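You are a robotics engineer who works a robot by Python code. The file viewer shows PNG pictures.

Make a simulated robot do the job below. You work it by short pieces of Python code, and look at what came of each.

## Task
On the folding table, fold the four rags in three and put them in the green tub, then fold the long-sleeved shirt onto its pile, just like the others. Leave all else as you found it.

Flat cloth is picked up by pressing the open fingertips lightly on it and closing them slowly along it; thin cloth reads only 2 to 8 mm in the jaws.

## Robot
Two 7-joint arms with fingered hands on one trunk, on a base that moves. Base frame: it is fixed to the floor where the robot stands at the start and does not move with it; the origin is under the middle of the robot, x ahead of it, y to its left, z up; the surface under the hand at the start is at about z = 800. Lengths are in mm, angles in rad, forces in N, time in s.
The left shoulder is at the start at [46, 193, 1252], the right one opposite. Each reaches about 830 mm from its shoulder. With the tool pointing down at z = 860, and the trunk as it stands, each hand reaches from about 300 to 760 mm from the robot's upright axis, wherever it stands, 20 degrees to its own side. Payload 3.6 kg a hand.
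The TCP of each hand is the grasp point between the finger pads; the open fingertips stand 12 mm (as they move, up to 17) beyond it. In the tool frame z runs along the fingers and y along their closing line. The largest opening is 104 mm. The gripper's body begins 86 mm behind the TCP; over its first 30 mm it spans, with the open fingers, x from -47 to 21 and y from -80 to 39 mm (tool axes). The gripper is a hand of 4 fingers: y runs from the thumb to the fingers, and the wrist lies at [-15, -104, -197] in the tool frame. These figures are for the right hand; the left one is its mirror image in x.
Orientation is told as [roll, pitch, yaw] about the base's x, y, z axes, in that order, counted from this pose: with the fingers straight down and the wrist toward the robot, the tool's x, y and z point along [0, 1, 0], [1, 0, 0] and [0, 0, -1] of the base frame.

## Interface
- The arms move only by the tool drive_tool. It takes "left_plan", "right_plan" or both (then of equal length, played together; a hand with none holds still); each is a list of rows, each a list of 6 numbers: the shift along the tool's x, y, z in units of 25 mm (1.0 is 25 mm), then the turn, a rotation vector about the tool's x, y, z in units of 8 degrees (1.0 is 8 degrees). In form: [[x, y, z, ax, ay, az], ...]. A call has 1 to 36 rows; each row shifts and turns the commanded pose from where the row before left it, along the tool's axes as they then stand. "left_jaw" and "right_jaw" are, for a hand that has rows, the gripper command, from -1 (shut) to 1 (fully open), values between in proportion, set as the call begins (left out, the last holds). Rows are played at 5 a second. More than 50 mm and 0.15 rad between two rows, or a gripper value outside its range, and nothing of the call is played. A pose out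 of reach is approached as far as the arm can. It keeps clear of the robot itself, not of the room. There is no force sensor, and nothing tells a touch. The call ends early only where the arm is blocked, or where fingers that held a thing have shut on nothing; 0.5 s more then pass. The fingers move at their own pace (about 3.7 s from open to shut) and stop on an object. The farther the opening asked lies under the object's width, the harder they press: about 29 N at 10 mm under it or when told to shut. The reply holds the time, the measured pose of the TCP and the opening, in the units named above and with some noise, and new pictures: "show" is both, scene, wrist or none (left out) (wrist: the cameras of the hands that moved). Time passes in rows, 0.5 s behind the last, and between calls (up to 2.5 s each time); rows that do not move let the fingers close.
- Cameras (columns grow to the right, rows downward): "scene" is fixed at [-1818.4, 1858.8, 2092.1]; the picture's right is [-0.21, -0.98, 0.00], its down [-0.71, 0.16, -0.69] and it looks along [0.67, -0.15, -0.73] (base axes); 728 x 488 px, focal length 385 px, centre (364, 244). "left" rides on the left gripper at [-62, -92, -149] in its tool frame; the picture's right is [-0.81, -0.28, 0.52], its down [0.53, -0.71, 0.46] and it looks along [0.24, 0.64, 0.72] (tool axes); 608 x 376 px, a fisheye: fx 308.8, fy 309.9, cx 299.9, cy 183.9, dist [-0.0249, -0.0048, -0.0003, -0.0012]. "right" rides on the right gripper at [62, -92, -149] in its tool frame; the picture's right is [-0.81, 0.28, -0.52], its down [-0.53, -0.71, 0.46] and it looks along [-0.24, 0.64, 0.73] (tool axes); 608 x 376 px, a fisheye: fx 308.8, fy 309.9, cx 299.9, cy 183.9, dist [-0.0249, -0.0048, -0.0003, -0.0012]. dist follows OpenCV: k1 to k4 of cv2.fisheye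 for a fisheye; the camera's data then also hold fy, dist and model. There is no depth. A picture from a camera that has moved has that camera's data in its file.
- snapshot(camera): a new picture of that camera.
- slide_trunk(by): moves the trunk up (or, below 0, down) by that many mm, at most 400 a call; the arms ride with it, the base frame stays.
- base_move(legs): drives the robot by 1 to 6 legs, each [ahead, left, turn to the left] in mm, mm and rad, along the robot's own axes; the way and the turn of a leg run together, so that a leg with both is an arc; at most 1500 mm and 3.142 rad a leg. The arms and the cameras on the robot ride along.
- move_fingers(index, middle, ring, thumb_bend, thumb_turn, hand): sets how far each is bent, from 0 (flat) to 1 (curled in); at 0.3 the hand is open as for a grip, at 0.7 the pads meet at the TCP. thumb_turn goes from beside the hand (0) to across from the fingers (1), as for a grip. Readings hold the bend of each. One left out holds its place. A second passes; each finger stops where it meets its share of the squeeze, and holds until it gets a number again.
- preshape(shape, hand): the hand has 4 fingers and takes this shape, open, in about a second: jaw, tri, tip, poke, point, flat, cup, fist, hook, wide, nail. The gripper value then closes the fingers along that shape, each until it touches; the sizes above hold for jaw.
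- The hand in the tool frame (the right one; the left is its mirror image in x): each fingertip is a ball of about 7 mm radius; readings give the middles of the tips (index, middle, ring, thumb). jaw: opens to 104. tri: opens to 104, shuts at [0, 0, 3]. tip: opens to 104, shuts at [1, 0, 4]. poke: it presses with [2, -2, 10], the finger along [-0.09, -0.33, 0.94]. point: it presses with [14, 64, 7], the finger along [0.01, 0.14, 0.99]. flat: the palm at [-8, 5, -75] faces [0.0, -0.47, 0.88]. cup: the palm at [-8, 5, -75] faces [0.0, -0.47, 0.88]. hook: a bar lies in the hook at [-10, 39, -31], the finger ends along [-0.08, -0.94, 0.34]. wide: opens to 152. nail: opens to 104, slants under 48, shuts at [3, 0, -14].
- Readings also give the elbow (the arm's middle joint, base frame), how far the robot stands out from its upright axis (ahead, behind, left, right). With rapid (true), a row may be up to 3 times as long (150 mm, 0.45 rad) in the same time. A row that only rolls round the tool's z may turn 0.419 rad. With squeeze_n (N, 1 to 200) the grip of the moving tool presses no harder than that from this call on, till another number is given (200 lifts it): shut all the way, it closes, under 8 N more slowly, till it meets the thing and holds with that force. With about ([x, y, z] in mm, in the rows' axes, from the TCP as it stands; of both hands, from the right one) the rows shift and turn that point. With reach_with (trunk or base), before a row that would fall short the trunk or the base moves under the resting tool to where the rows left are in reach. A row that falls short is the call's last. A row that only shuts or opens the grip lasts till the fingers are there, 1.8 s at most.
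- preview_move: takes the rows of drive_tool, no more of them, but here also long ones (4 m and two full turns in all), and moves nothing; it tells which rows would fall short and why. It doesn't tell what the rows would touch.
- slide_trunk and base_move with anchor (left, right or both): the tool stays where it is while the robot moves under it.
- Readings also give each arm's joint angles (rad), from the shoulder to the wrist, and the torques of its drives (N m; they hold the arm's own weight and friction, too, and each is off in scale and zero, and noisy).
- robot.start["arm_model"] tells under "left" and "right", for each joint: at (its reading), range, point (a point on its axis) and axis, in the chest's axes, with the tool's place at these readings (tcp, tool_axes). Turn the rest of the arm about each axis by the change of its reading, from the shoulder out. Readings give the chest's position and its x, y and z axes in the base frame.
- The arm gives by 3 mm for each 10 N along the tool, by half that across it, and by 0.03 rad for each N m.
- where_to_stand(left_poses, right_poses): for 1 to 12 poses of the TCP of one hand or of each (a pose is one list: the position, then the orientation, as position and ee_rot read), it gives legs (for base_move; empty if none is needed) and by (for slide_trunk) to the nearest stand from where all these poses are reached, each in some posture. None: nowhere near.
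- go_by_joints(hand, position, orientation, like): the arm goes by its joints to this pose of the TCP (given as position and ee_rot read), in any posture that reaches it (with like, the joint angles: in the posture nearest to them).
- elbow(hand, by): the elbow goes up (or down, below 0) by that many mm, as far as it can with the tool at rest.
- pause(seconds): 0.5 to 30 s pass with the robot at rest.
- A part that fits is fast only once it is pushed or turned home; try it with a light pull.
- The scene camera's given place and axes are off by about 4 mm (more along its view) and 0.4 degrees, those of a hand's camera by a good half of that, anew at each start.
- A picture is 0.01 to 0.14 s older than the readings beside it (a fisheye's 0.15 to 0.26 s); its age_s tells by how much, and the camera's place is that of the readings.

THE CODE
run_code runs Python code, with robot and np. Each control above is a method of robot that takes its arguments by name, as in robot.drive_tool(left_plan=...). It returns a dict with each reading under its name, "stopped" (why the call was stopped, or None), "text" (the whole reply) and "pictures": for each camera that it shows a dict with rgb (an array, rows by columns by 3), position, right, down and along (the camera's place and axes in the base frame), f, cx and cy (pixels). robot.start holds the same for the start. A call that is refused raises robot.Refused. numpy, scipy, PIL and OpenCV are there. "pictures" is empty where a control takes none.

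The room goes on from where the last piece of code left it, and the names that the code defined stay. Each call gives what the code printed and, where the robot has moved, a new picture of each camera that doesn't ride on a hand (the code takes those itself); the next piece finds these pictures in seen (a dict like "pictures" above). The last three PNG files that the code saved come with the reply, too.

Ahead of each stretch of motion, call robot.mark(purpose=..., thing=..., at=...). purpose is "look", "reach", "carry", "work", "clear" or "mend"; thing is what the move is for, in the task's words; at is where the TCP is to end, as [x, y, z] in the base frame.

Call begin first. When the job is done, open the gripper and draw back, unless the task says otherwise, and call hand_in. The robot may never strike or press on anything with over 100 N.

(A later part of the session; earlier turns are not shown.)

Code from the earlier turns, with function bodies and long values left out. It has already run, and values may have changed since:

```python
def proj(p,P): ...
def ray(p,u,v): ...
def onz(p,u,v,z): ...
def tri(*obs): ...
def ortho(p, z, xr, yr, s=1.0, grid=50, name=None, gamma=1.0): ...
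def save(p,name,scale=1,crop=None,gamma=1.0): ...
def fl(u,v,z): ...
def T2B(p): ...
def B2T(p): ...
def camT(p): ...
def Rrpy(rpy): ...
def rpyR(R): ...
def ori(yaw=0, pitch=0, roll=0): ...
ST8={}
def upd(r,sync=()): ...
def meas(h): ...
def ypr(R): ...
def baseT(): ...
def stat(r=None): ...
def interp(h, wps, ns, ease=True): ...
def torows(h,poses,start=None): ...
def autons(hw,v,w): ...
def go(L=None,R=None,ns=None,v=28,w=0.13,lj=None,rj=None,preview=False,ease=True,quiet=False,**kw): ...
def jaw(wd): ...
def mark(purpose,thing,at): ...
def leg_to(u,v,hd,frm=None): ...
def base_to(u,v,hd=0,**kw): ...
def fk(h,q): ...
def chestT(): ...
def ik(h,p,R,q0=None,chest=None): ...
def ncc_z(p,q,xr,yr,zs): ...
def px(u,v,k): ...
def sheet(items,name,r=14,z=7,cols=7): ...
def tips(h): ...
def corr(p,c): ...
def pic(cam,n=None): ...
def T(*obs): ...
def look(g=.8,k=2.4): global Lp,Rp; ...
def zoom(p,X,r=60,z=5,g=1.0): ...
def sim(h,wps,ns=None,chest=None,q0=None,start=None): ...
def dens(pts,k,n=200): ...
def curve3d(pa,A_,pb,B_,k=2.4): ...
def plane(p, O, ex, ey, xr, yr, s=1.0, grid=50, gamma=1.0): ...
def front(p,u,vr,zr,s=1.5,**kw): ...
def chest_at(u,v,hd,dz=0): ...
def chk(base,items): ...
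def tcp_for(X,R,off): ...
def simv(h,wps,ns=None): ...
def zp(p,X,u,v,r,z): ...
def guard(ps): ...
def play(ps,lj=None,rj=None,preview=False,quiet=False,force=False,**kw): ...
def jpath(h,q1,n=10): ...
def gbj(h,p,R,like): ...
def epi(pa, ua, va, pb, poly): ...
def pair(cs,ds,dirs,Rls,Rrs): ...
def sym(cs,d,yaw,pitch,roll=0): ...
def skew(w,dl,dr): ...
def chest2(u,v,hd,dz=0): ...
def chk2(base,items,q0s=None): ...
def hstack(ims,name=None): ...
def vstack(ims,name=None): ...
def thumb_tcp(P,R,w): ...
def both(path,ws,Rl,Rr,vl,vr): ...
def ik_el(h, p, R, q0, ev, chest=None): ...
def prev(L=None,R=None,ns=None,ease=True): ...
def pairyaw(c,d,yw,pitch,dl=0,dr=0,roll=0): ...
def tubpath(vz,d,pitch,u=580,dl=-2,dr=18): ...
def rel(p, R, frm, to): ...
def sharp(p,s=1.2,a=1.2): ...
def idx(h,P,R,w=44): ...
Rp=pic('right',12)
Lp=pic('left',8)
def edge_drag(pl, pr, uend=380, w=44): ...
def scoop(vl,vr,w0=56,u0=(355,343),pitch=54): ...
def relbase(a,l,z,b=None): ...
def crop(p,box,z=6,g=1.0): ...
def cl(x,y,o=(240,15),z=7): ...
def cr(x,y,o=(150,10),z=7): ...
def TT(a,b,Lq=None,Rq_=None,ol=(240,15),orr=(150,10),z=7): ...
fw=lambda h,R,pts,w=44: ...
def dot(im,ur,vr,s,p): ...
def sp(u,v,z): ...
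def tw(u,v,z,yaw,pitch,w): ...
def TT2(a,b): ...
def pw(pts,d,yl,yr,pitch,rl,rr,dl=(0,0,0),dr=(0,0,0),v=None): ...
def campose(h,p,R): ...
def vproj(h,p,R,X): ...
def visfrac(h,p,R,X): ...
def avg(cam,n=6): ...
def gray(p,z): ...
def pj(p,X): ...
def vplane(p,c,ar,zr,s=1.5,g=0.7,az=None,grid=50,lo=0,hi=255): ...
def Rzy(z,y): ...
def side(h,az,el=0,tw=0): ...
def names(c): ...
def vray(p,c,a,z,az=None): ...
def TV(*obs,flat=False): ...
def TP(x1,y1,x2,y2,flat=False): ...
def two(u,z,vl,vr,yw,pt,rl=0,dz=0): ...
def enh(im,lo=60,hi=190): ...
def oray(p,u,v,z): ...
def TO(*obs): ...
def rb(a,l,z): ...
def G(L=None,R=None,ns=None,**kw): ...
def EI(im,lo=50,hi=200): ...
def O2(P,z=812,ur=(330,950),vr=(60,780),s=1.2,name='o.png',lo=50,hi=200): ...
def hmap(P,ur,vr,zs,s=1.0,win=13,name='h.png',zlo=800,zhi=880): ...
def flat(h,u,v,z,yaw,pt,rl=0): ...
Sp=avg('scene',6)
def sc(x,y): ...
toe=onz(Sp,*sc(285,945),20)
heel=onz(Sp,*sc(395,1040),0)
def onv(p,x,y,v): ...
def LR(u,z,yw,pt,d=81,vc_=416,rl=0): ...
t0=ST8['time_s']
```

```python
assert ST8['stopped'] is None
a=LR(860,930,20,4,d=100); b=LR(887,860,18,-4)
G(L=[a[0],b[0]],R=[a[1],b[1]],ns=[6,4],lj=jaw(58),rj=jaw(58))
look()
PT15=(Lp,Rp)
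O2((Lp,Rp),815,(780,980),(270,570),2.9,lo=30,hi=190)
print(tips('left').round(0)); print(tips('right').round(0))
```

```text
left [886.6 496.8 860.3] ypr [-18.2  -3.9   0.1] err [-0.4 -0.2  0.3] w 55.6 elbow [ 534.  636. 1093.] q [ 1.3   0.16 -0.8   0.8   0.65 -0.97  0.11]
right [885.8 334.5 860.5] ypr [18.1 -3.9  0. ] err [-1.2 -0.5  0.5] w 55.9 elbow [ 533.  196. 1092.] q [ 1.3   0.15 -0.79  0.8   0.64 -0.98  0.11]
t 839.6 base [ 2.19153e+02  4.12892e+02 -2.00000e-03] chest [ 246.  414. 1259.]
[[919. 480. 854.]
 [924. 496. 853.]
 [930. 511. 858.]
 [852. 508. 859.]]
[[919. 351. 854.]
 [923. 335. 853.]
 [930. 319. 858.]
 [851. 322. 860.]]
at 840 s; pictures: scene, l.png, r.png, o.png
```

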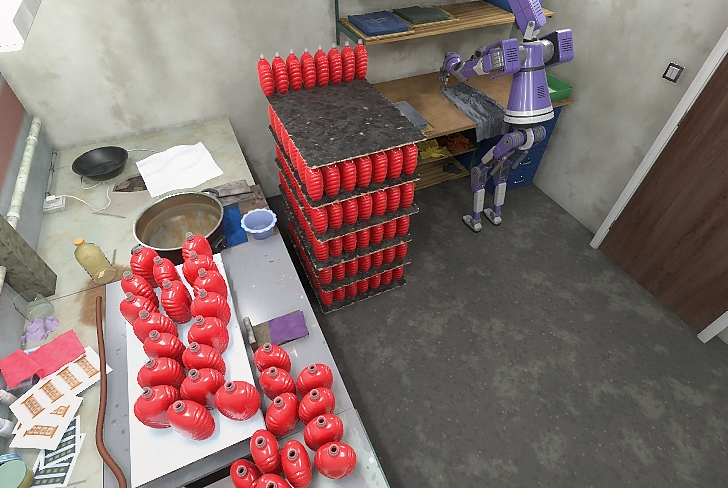

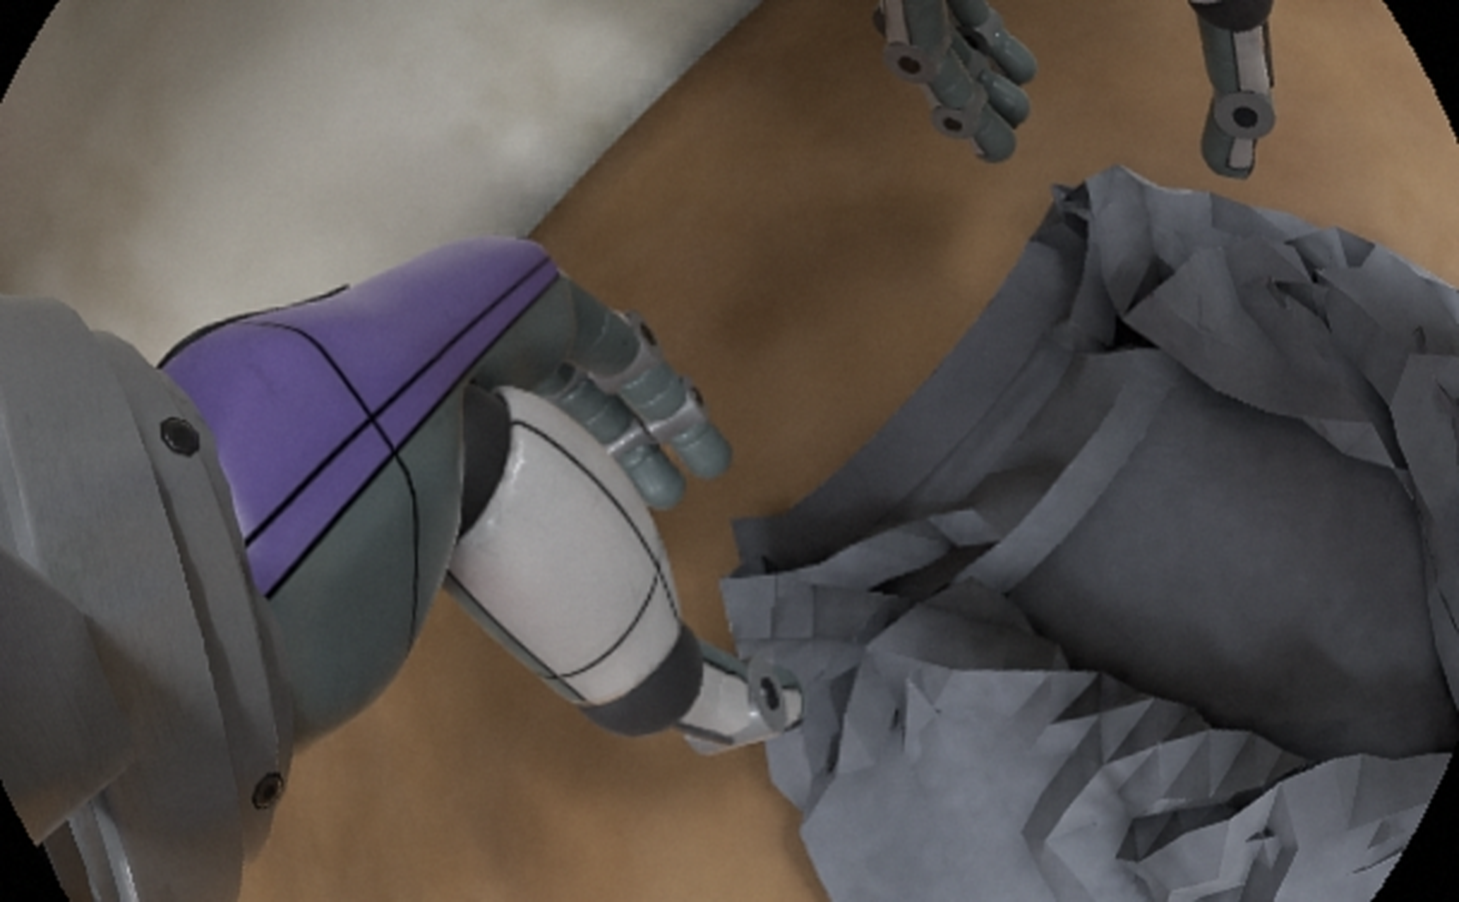

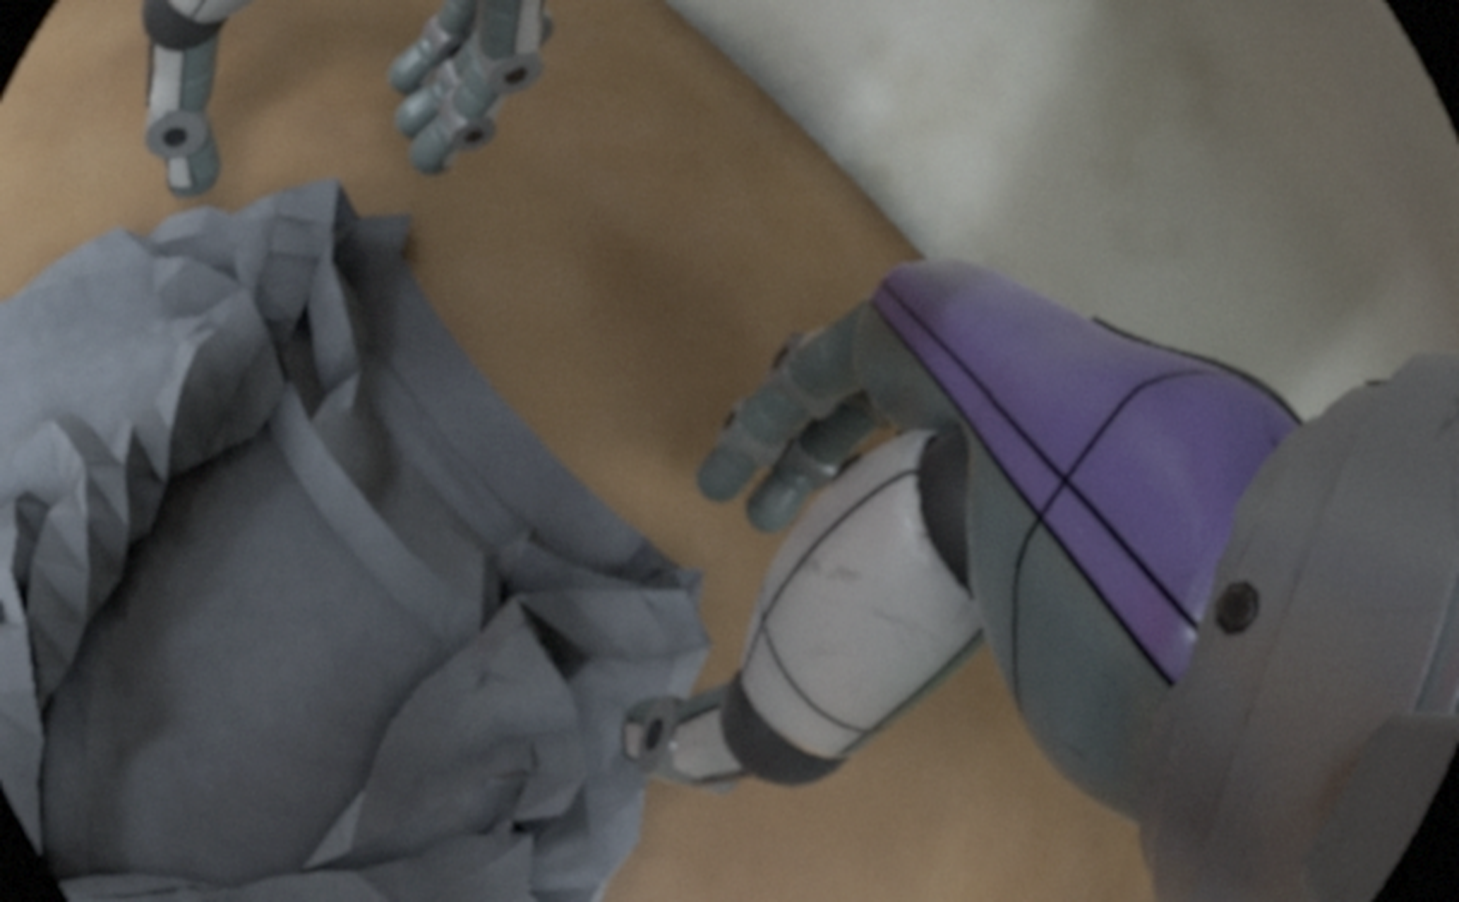

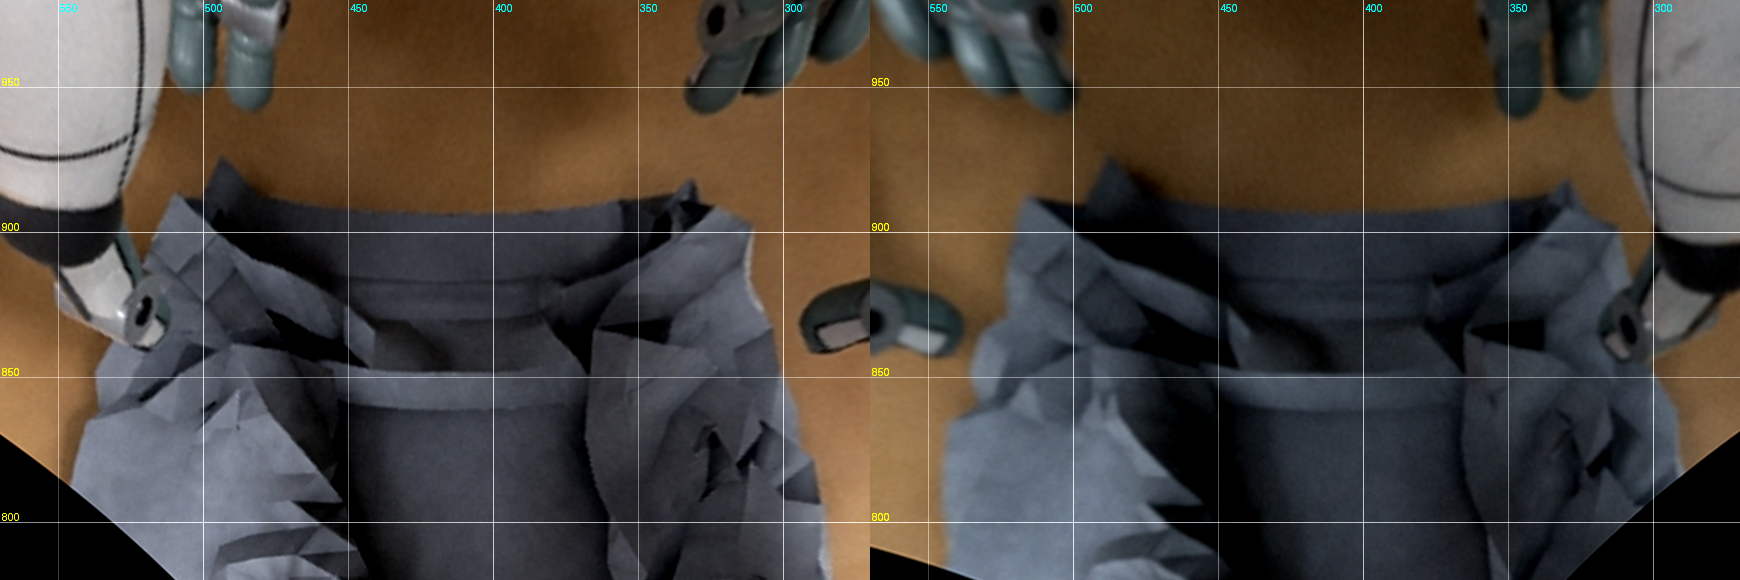

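```python
Rl=ori(-18,-3,0); Rr=ori(18,-3,0)
G(L=[((892,498,838),Rl),((892,498,815.5),Rl)],R=[((888,333,838),Rr),((888,333,815.5),Rr)],ns=[2,3],lj=jaw(67),rj=jaw(67))
print(tips('left').round(0)); print(tips('right').round(0))
G(L=[((888,498,814.5),Rl),((884,498,813.5),Rl),((884,498,813.5),Rl)],R=[((885,333,814.5),Rr),((882,333,813.5),Rr),((882,333,813.5),Rr)],ns=[4,4,5],lj=-1,rj=-1,squeeze_n=24,ease=False)
look()
print(tips('left').round(0)); print(tips('right').round(0))
```

```text
left [891.6 497.4 816.1] ypr [-18.3  -3.1  -0. ] err [-0.4 -0.6  0.6] w 66.2 elbow [ 537.  609. 1096.] q [ 1.32  0.07 -0.78  0.54  0.68 -0.79 -0.02]
right [886.6 332.2 815.6] ypr [18.1 -3.1  0.1] err [-1.4 -0.8  0.1] w 65.6 elbow [ 531.  214. 1089.] q [ 1.29  0.09 -0.78  0.6   0.65 -0.81  0.02]
t 841.0 base [ 2.19153e+02  4.12892e+02 -2.00000e-03] chest [ 246.  414. 1259.]
[[927. 480. 810.]
 [933. 495. 810.]
 [939. 511. 815.]
 [852. 510. 815.]]
[[924. 351. 809.]
 [928. 335. 810.]
 [934. 318. 814.]
 [847. 318. 815.]]
left [884.4 498.  815.9] ypr [-18.3  -3.    0. ] err [0.4 0.  2.4] w 0.0 elbow [ 530.  620. 1085.] q [ 1.28  0.11 -0.79  0.65  0.65 -0.83  0.04]
right [881.7 332.5 816. ] ypr [18.1 -3.   0.1] err [-0.3 -0.5  2.5] w 0.0 elbow [ 527.  207. 1082.] q [ 1.26  0.11 -0.78  0.67  0.64 -0.83  0.05]
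t 846.4 base [ 2.19153e+02  4.12892e+02 -2.00000e-03] chest [ 246.  414. 1259.]
[[885. 493. 811.]
 [888. 508. 811.]
 [893. 524. 816.]
 [874. 501. 813.]]
[[881. 340. 813.]
 [886. 327. 811.]
 [890. 306. 815.]
 [868. 331. 813.]]
at 846 s; pictures: scene, l.png, r.png
```

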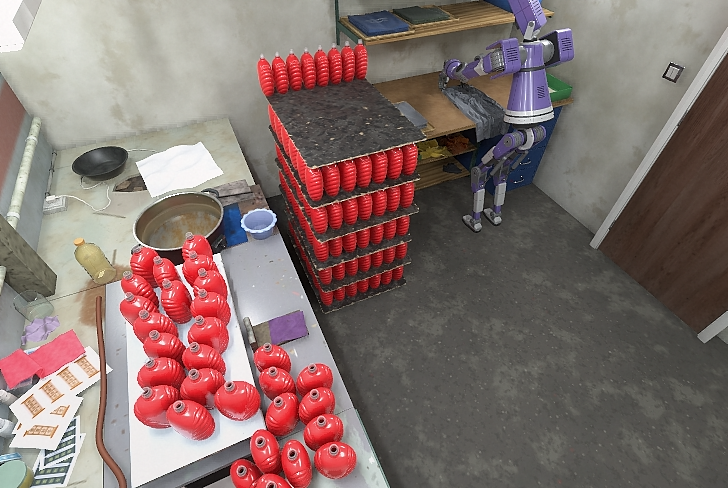

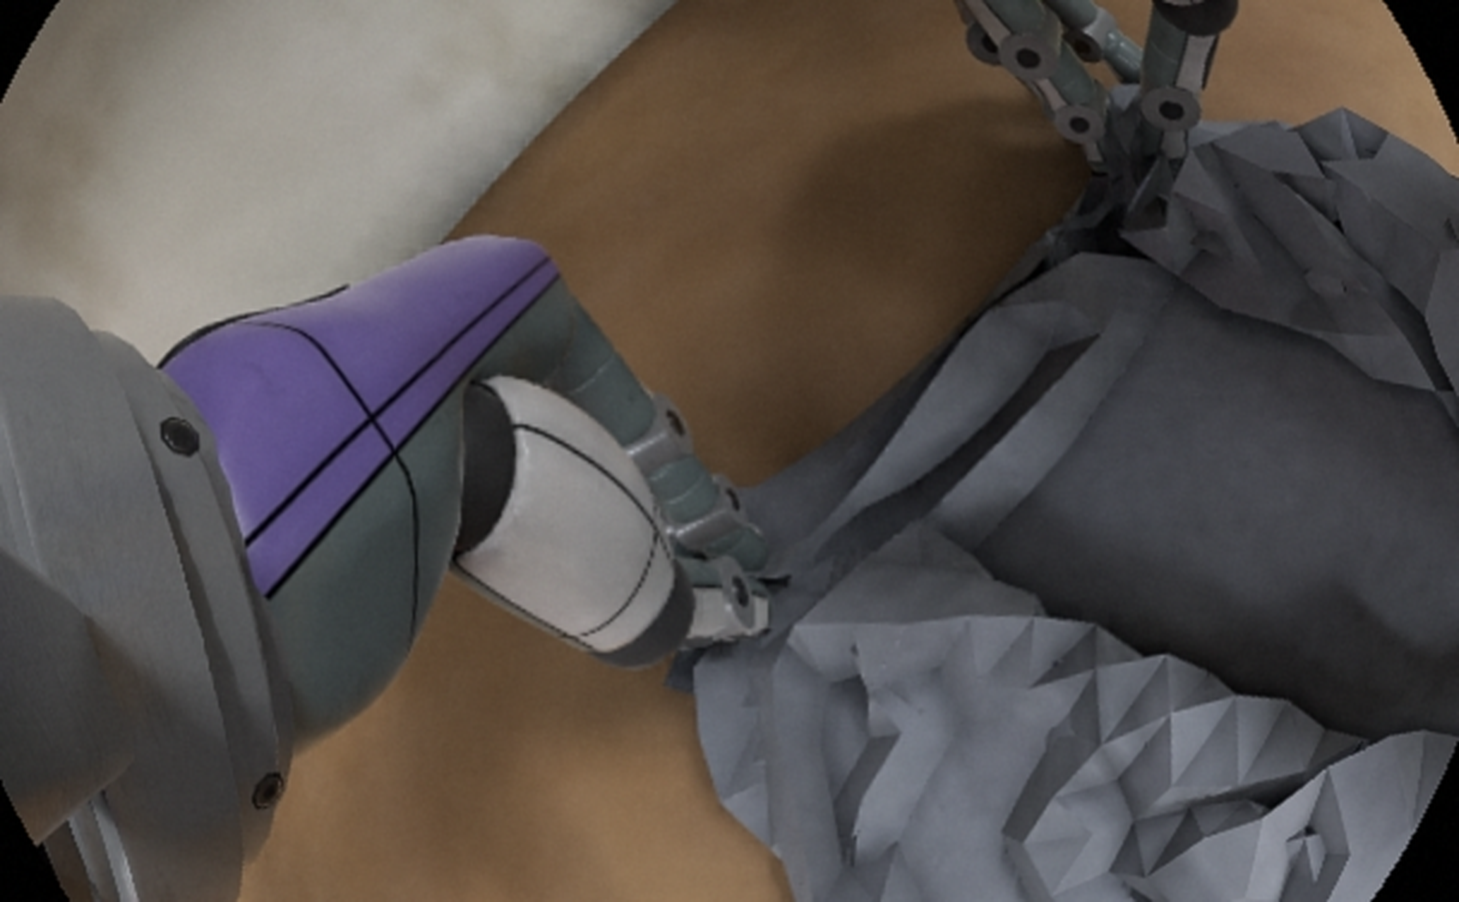

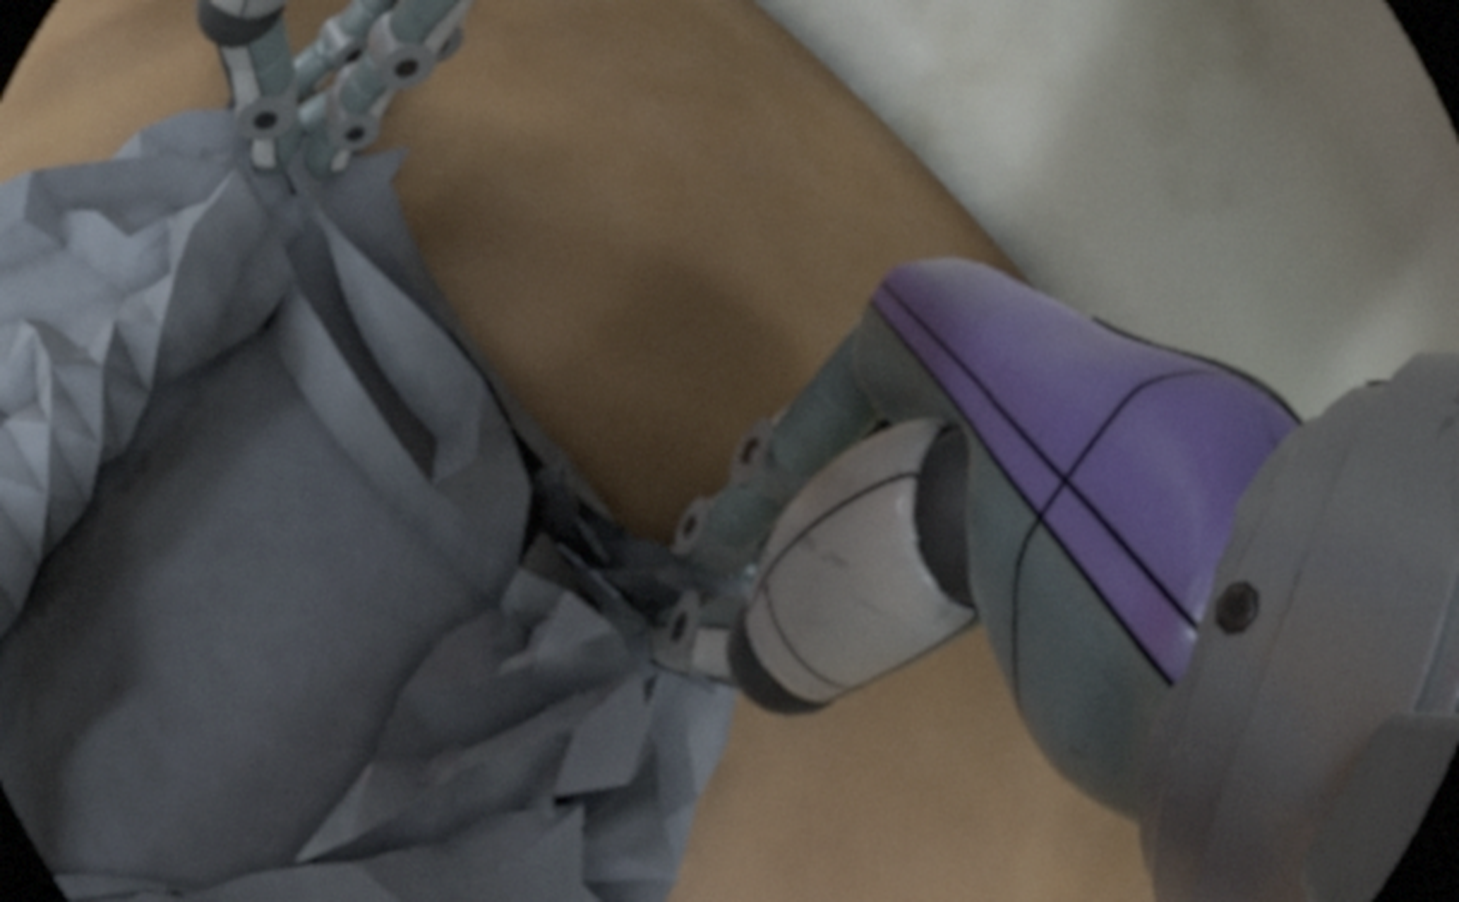

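```python
mark('mend','long-sleeved shirt (left shoulder)',(886,503,814))
G(L=[((886,500,835),ori(-16,-1,0)),((892,503,842),ori(-14,1,0))],ns=[3,6],lj=jaw(64))
look()
O2((Lp,Rp),810,(800,960),(430,570),5,lo=20,hi=160)
print(tips('left').round(0))
```

```text
left [891.4 503.2 842.2] ypr [-14.1   0.9   0.1] err [-0.6  0.2  0.2] w 62.1 elbow [ 521.  642. 1075.] q [ 1.23  0.18 -0.78  0.84  0.55 -0.87  0.22]
right [881.3 332.5 816.1] ypr [18.1 -3.   0.1] err [-0.7 -0.5  2.6] w 0.0 elbow [ 526.  206. 1081.] q [ 1.26  0.11 -0.78  0.68  0.64 -0.84  0.06]
t 848.8 base [ 2.19153e+02  4.12892e+02 -2.00000e-03] chest [ 246.  414. 1259.]
[[928. 488. 839.]
 [932. 504. 838.]
 [937. 520. 843.]
 [852. 513. 839.]]
at 849 s; pictures: scene, l.png, r.png, o.png
```

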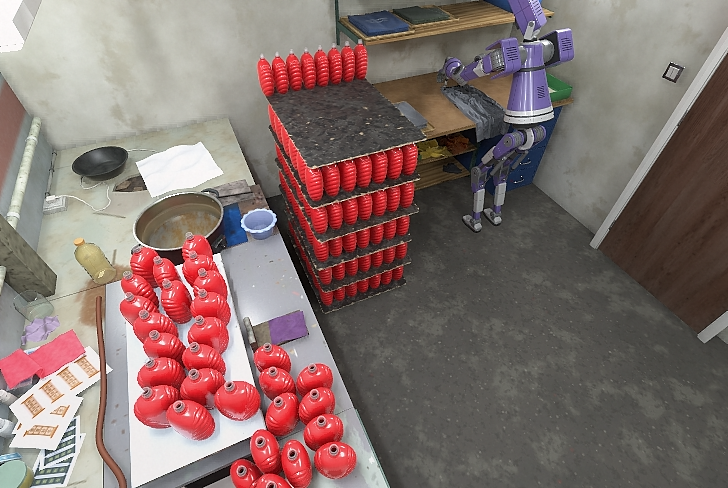

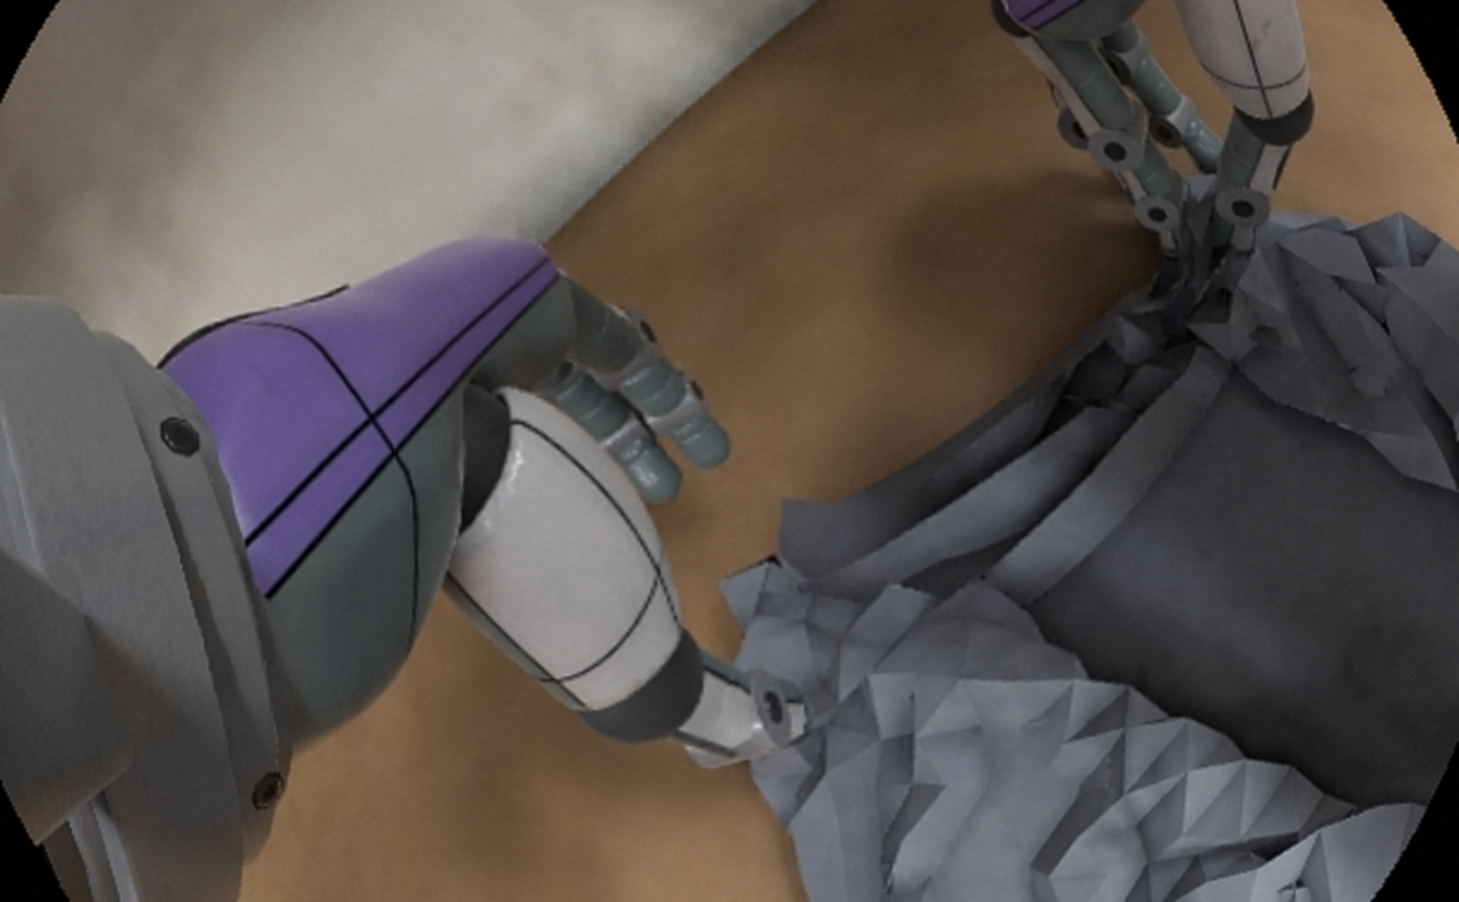

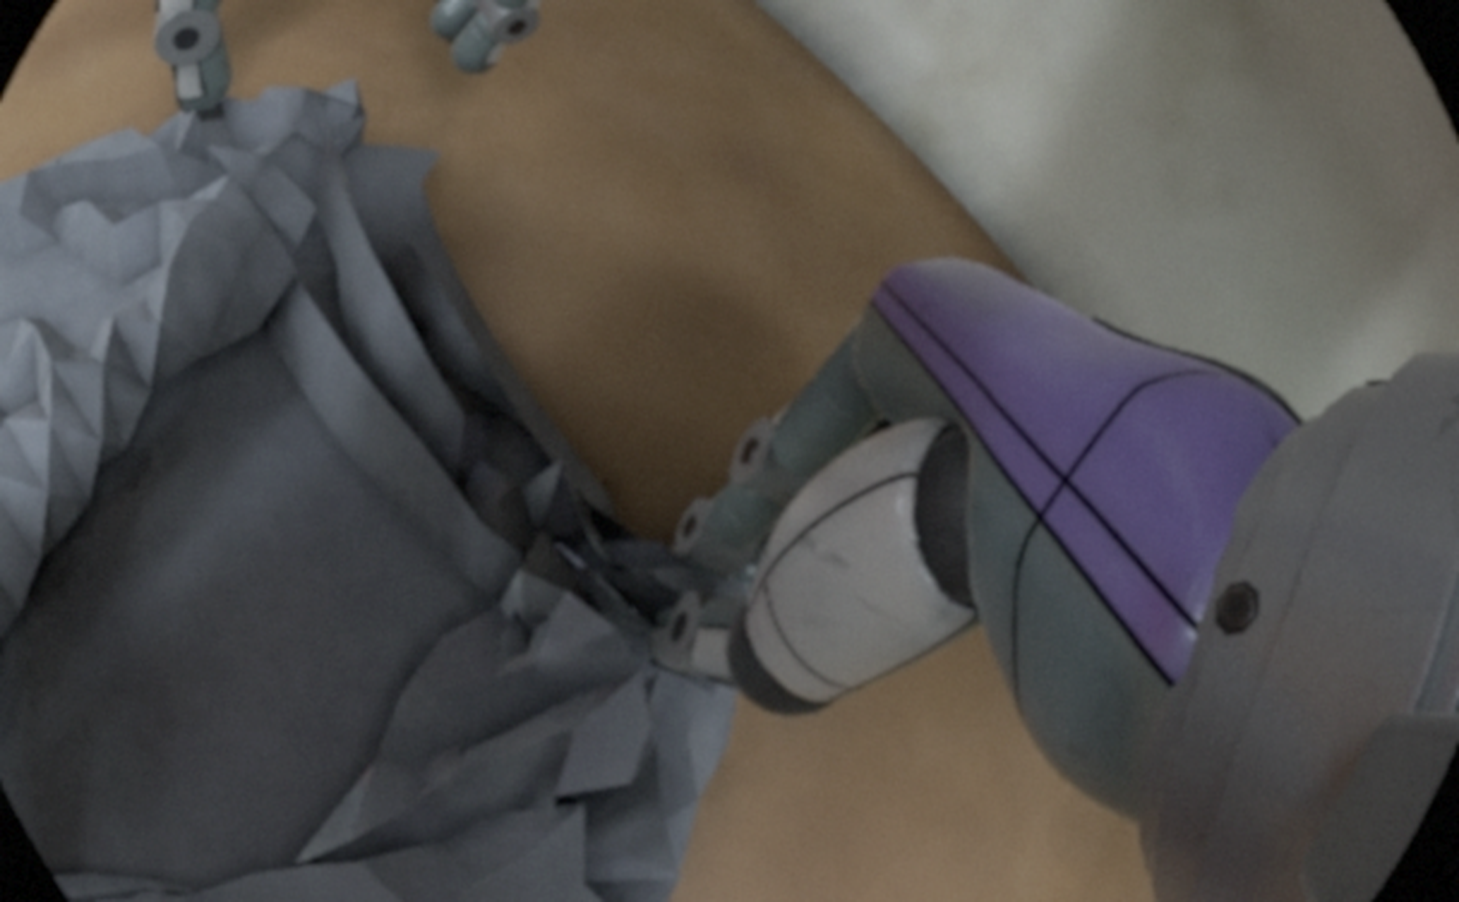

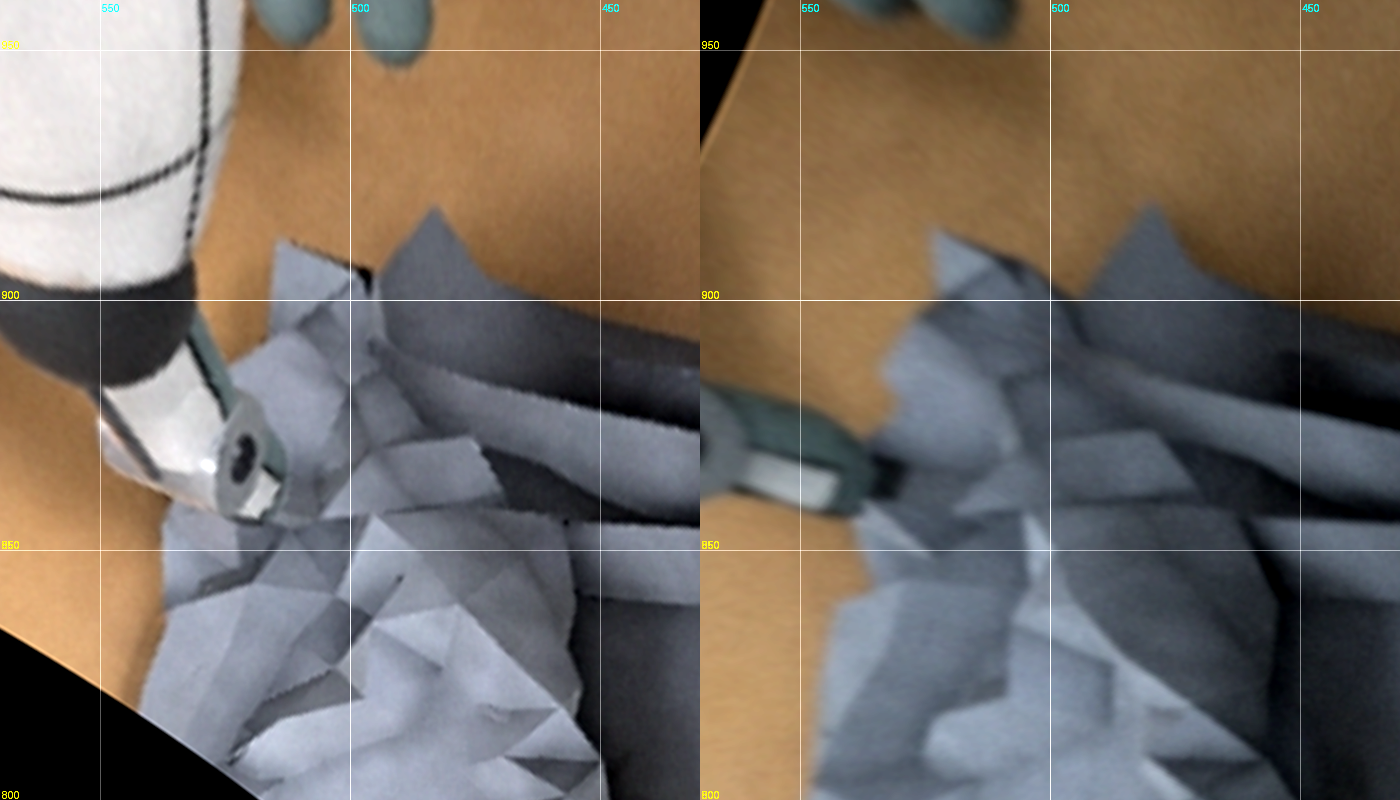

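```python
Rl=ori(-10,1,0)
G(L=[((882,510,832),Rl),((881,510,813),Rl)],ns=[2,3],lj=jaw(72),quiet=True)
G(L=[((880,510,813),Rl),((879,510,812.7),Rl),((879,510,812.7),Rl)],ns=[5,5,5],lj=-1,squeeze_n=24,ease=False)
look()
print(tips('left').round(0))
```

```text
left [878.9 509.5 815. ] ypr [-9.9  1.   0. ] err [-0.1 -0.5  2.3] w 0.0 elbow [ 510.  647. 1061.] q [ 1.18  0.2  -0.81  0.87  0.47 -0.84  0.36]
right [880.9 332.6 816.2] ypr [18.1 -3.   0.1] err [-1.1 -0.4  2.7] w 0.0 elbow [ 526.  206. 1081.] q [ 1.26  0.11 -0.78  0.68  0.64 -0.84  0.06]
t 856.0 base [ 2.19153e+02  4.12892e+02 -2.00000e-03] chest [ 245.  414. 1259.]
[[874. 504. 813.]
 [879. 519. 812.]
 [884. 538. 814.]
 [859. 512. 812.]]
at 856 s; pictures: scene, l.png, r.png
```

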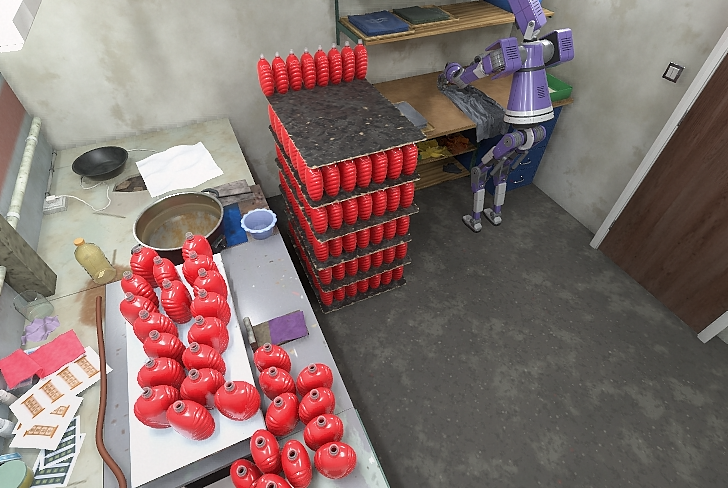

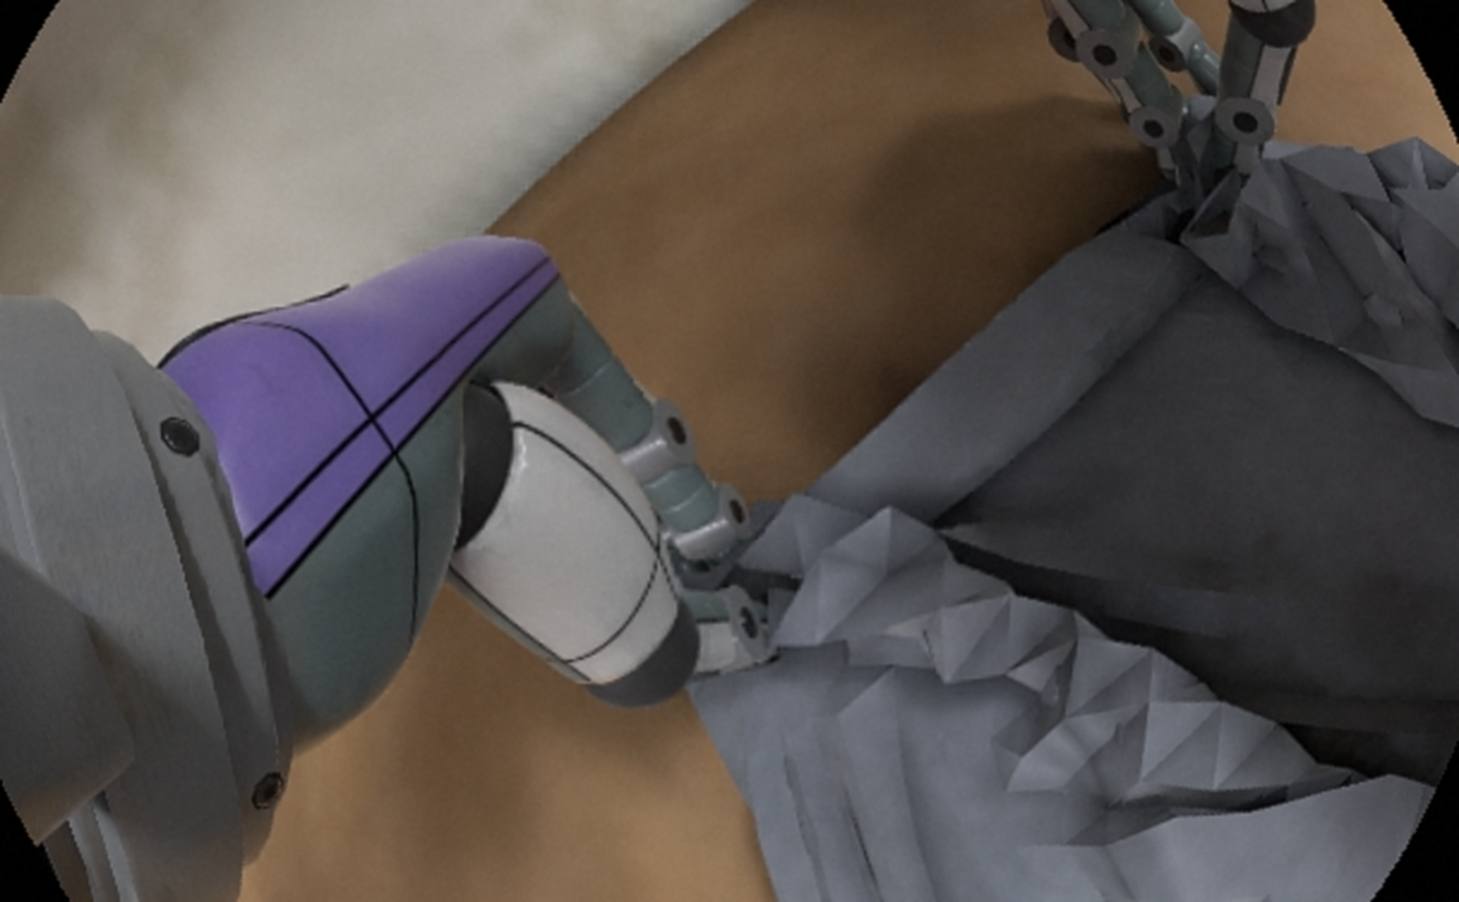

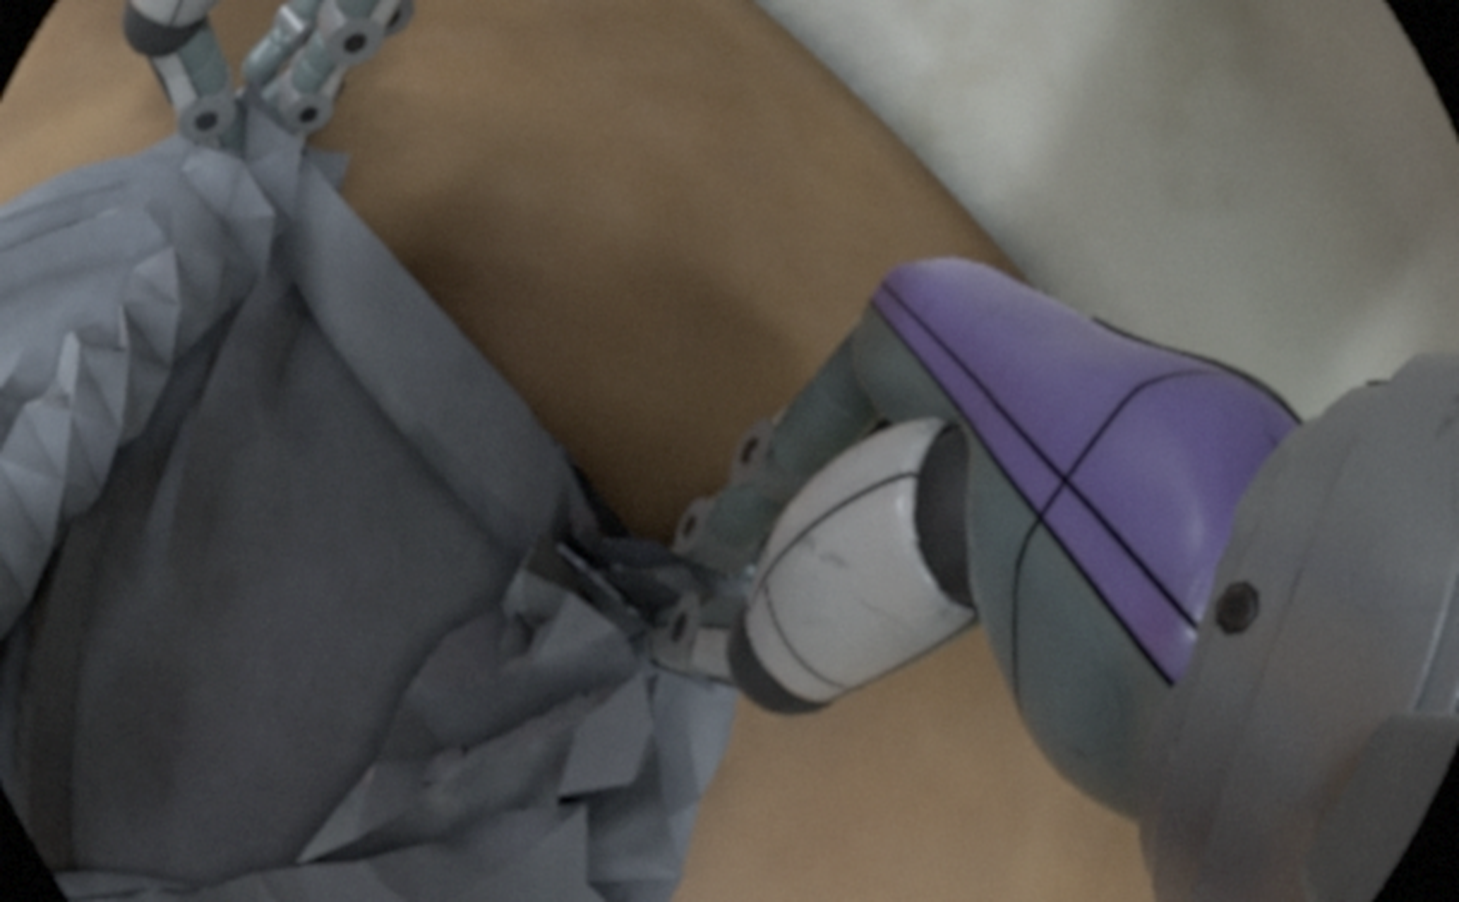

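```python
mark('work','long-sleeved shirt (fold in half)',(375,416,850))
G(L=[((884,508,838),ori(-12,2,0)),((905,507,872),ori(-15,8,0))],R=[((886,332,838),ori(17,0,0)),((908,330,872),ori(15,8,0))],ns=[3,4])
look()
Sp=avg('scene',4); save(Sp,'s.png',7,crop=(425,60,565,170),gamma=0.8)
```

```text
left [904.5 507.6 872.4] ypr [-15.1   7.8  -0.1] err [-0.5  0.6  0.4] w 0.0 elbow [ 515.  664. 1071.] q [ 1.21  0.25 -0.78  0.98  0.54 -0.82  0.25]
right [905.7 329.2 872.8] ypr [15.  8.  0.] err [-2.3 -0.8  0.8] w 0.0 elbow [ 516.  171. 1072.] q [ 1.22  0.22 -0.79  0.96  0.52 -0.82  0.26]
t 858.0 base [ 2.19153e+02  4.12892e+02 -2.00000e-03] chest [ 246.  414. 1259.]
at 859 s; pictures: scene, l.png, r.png, s.png
```

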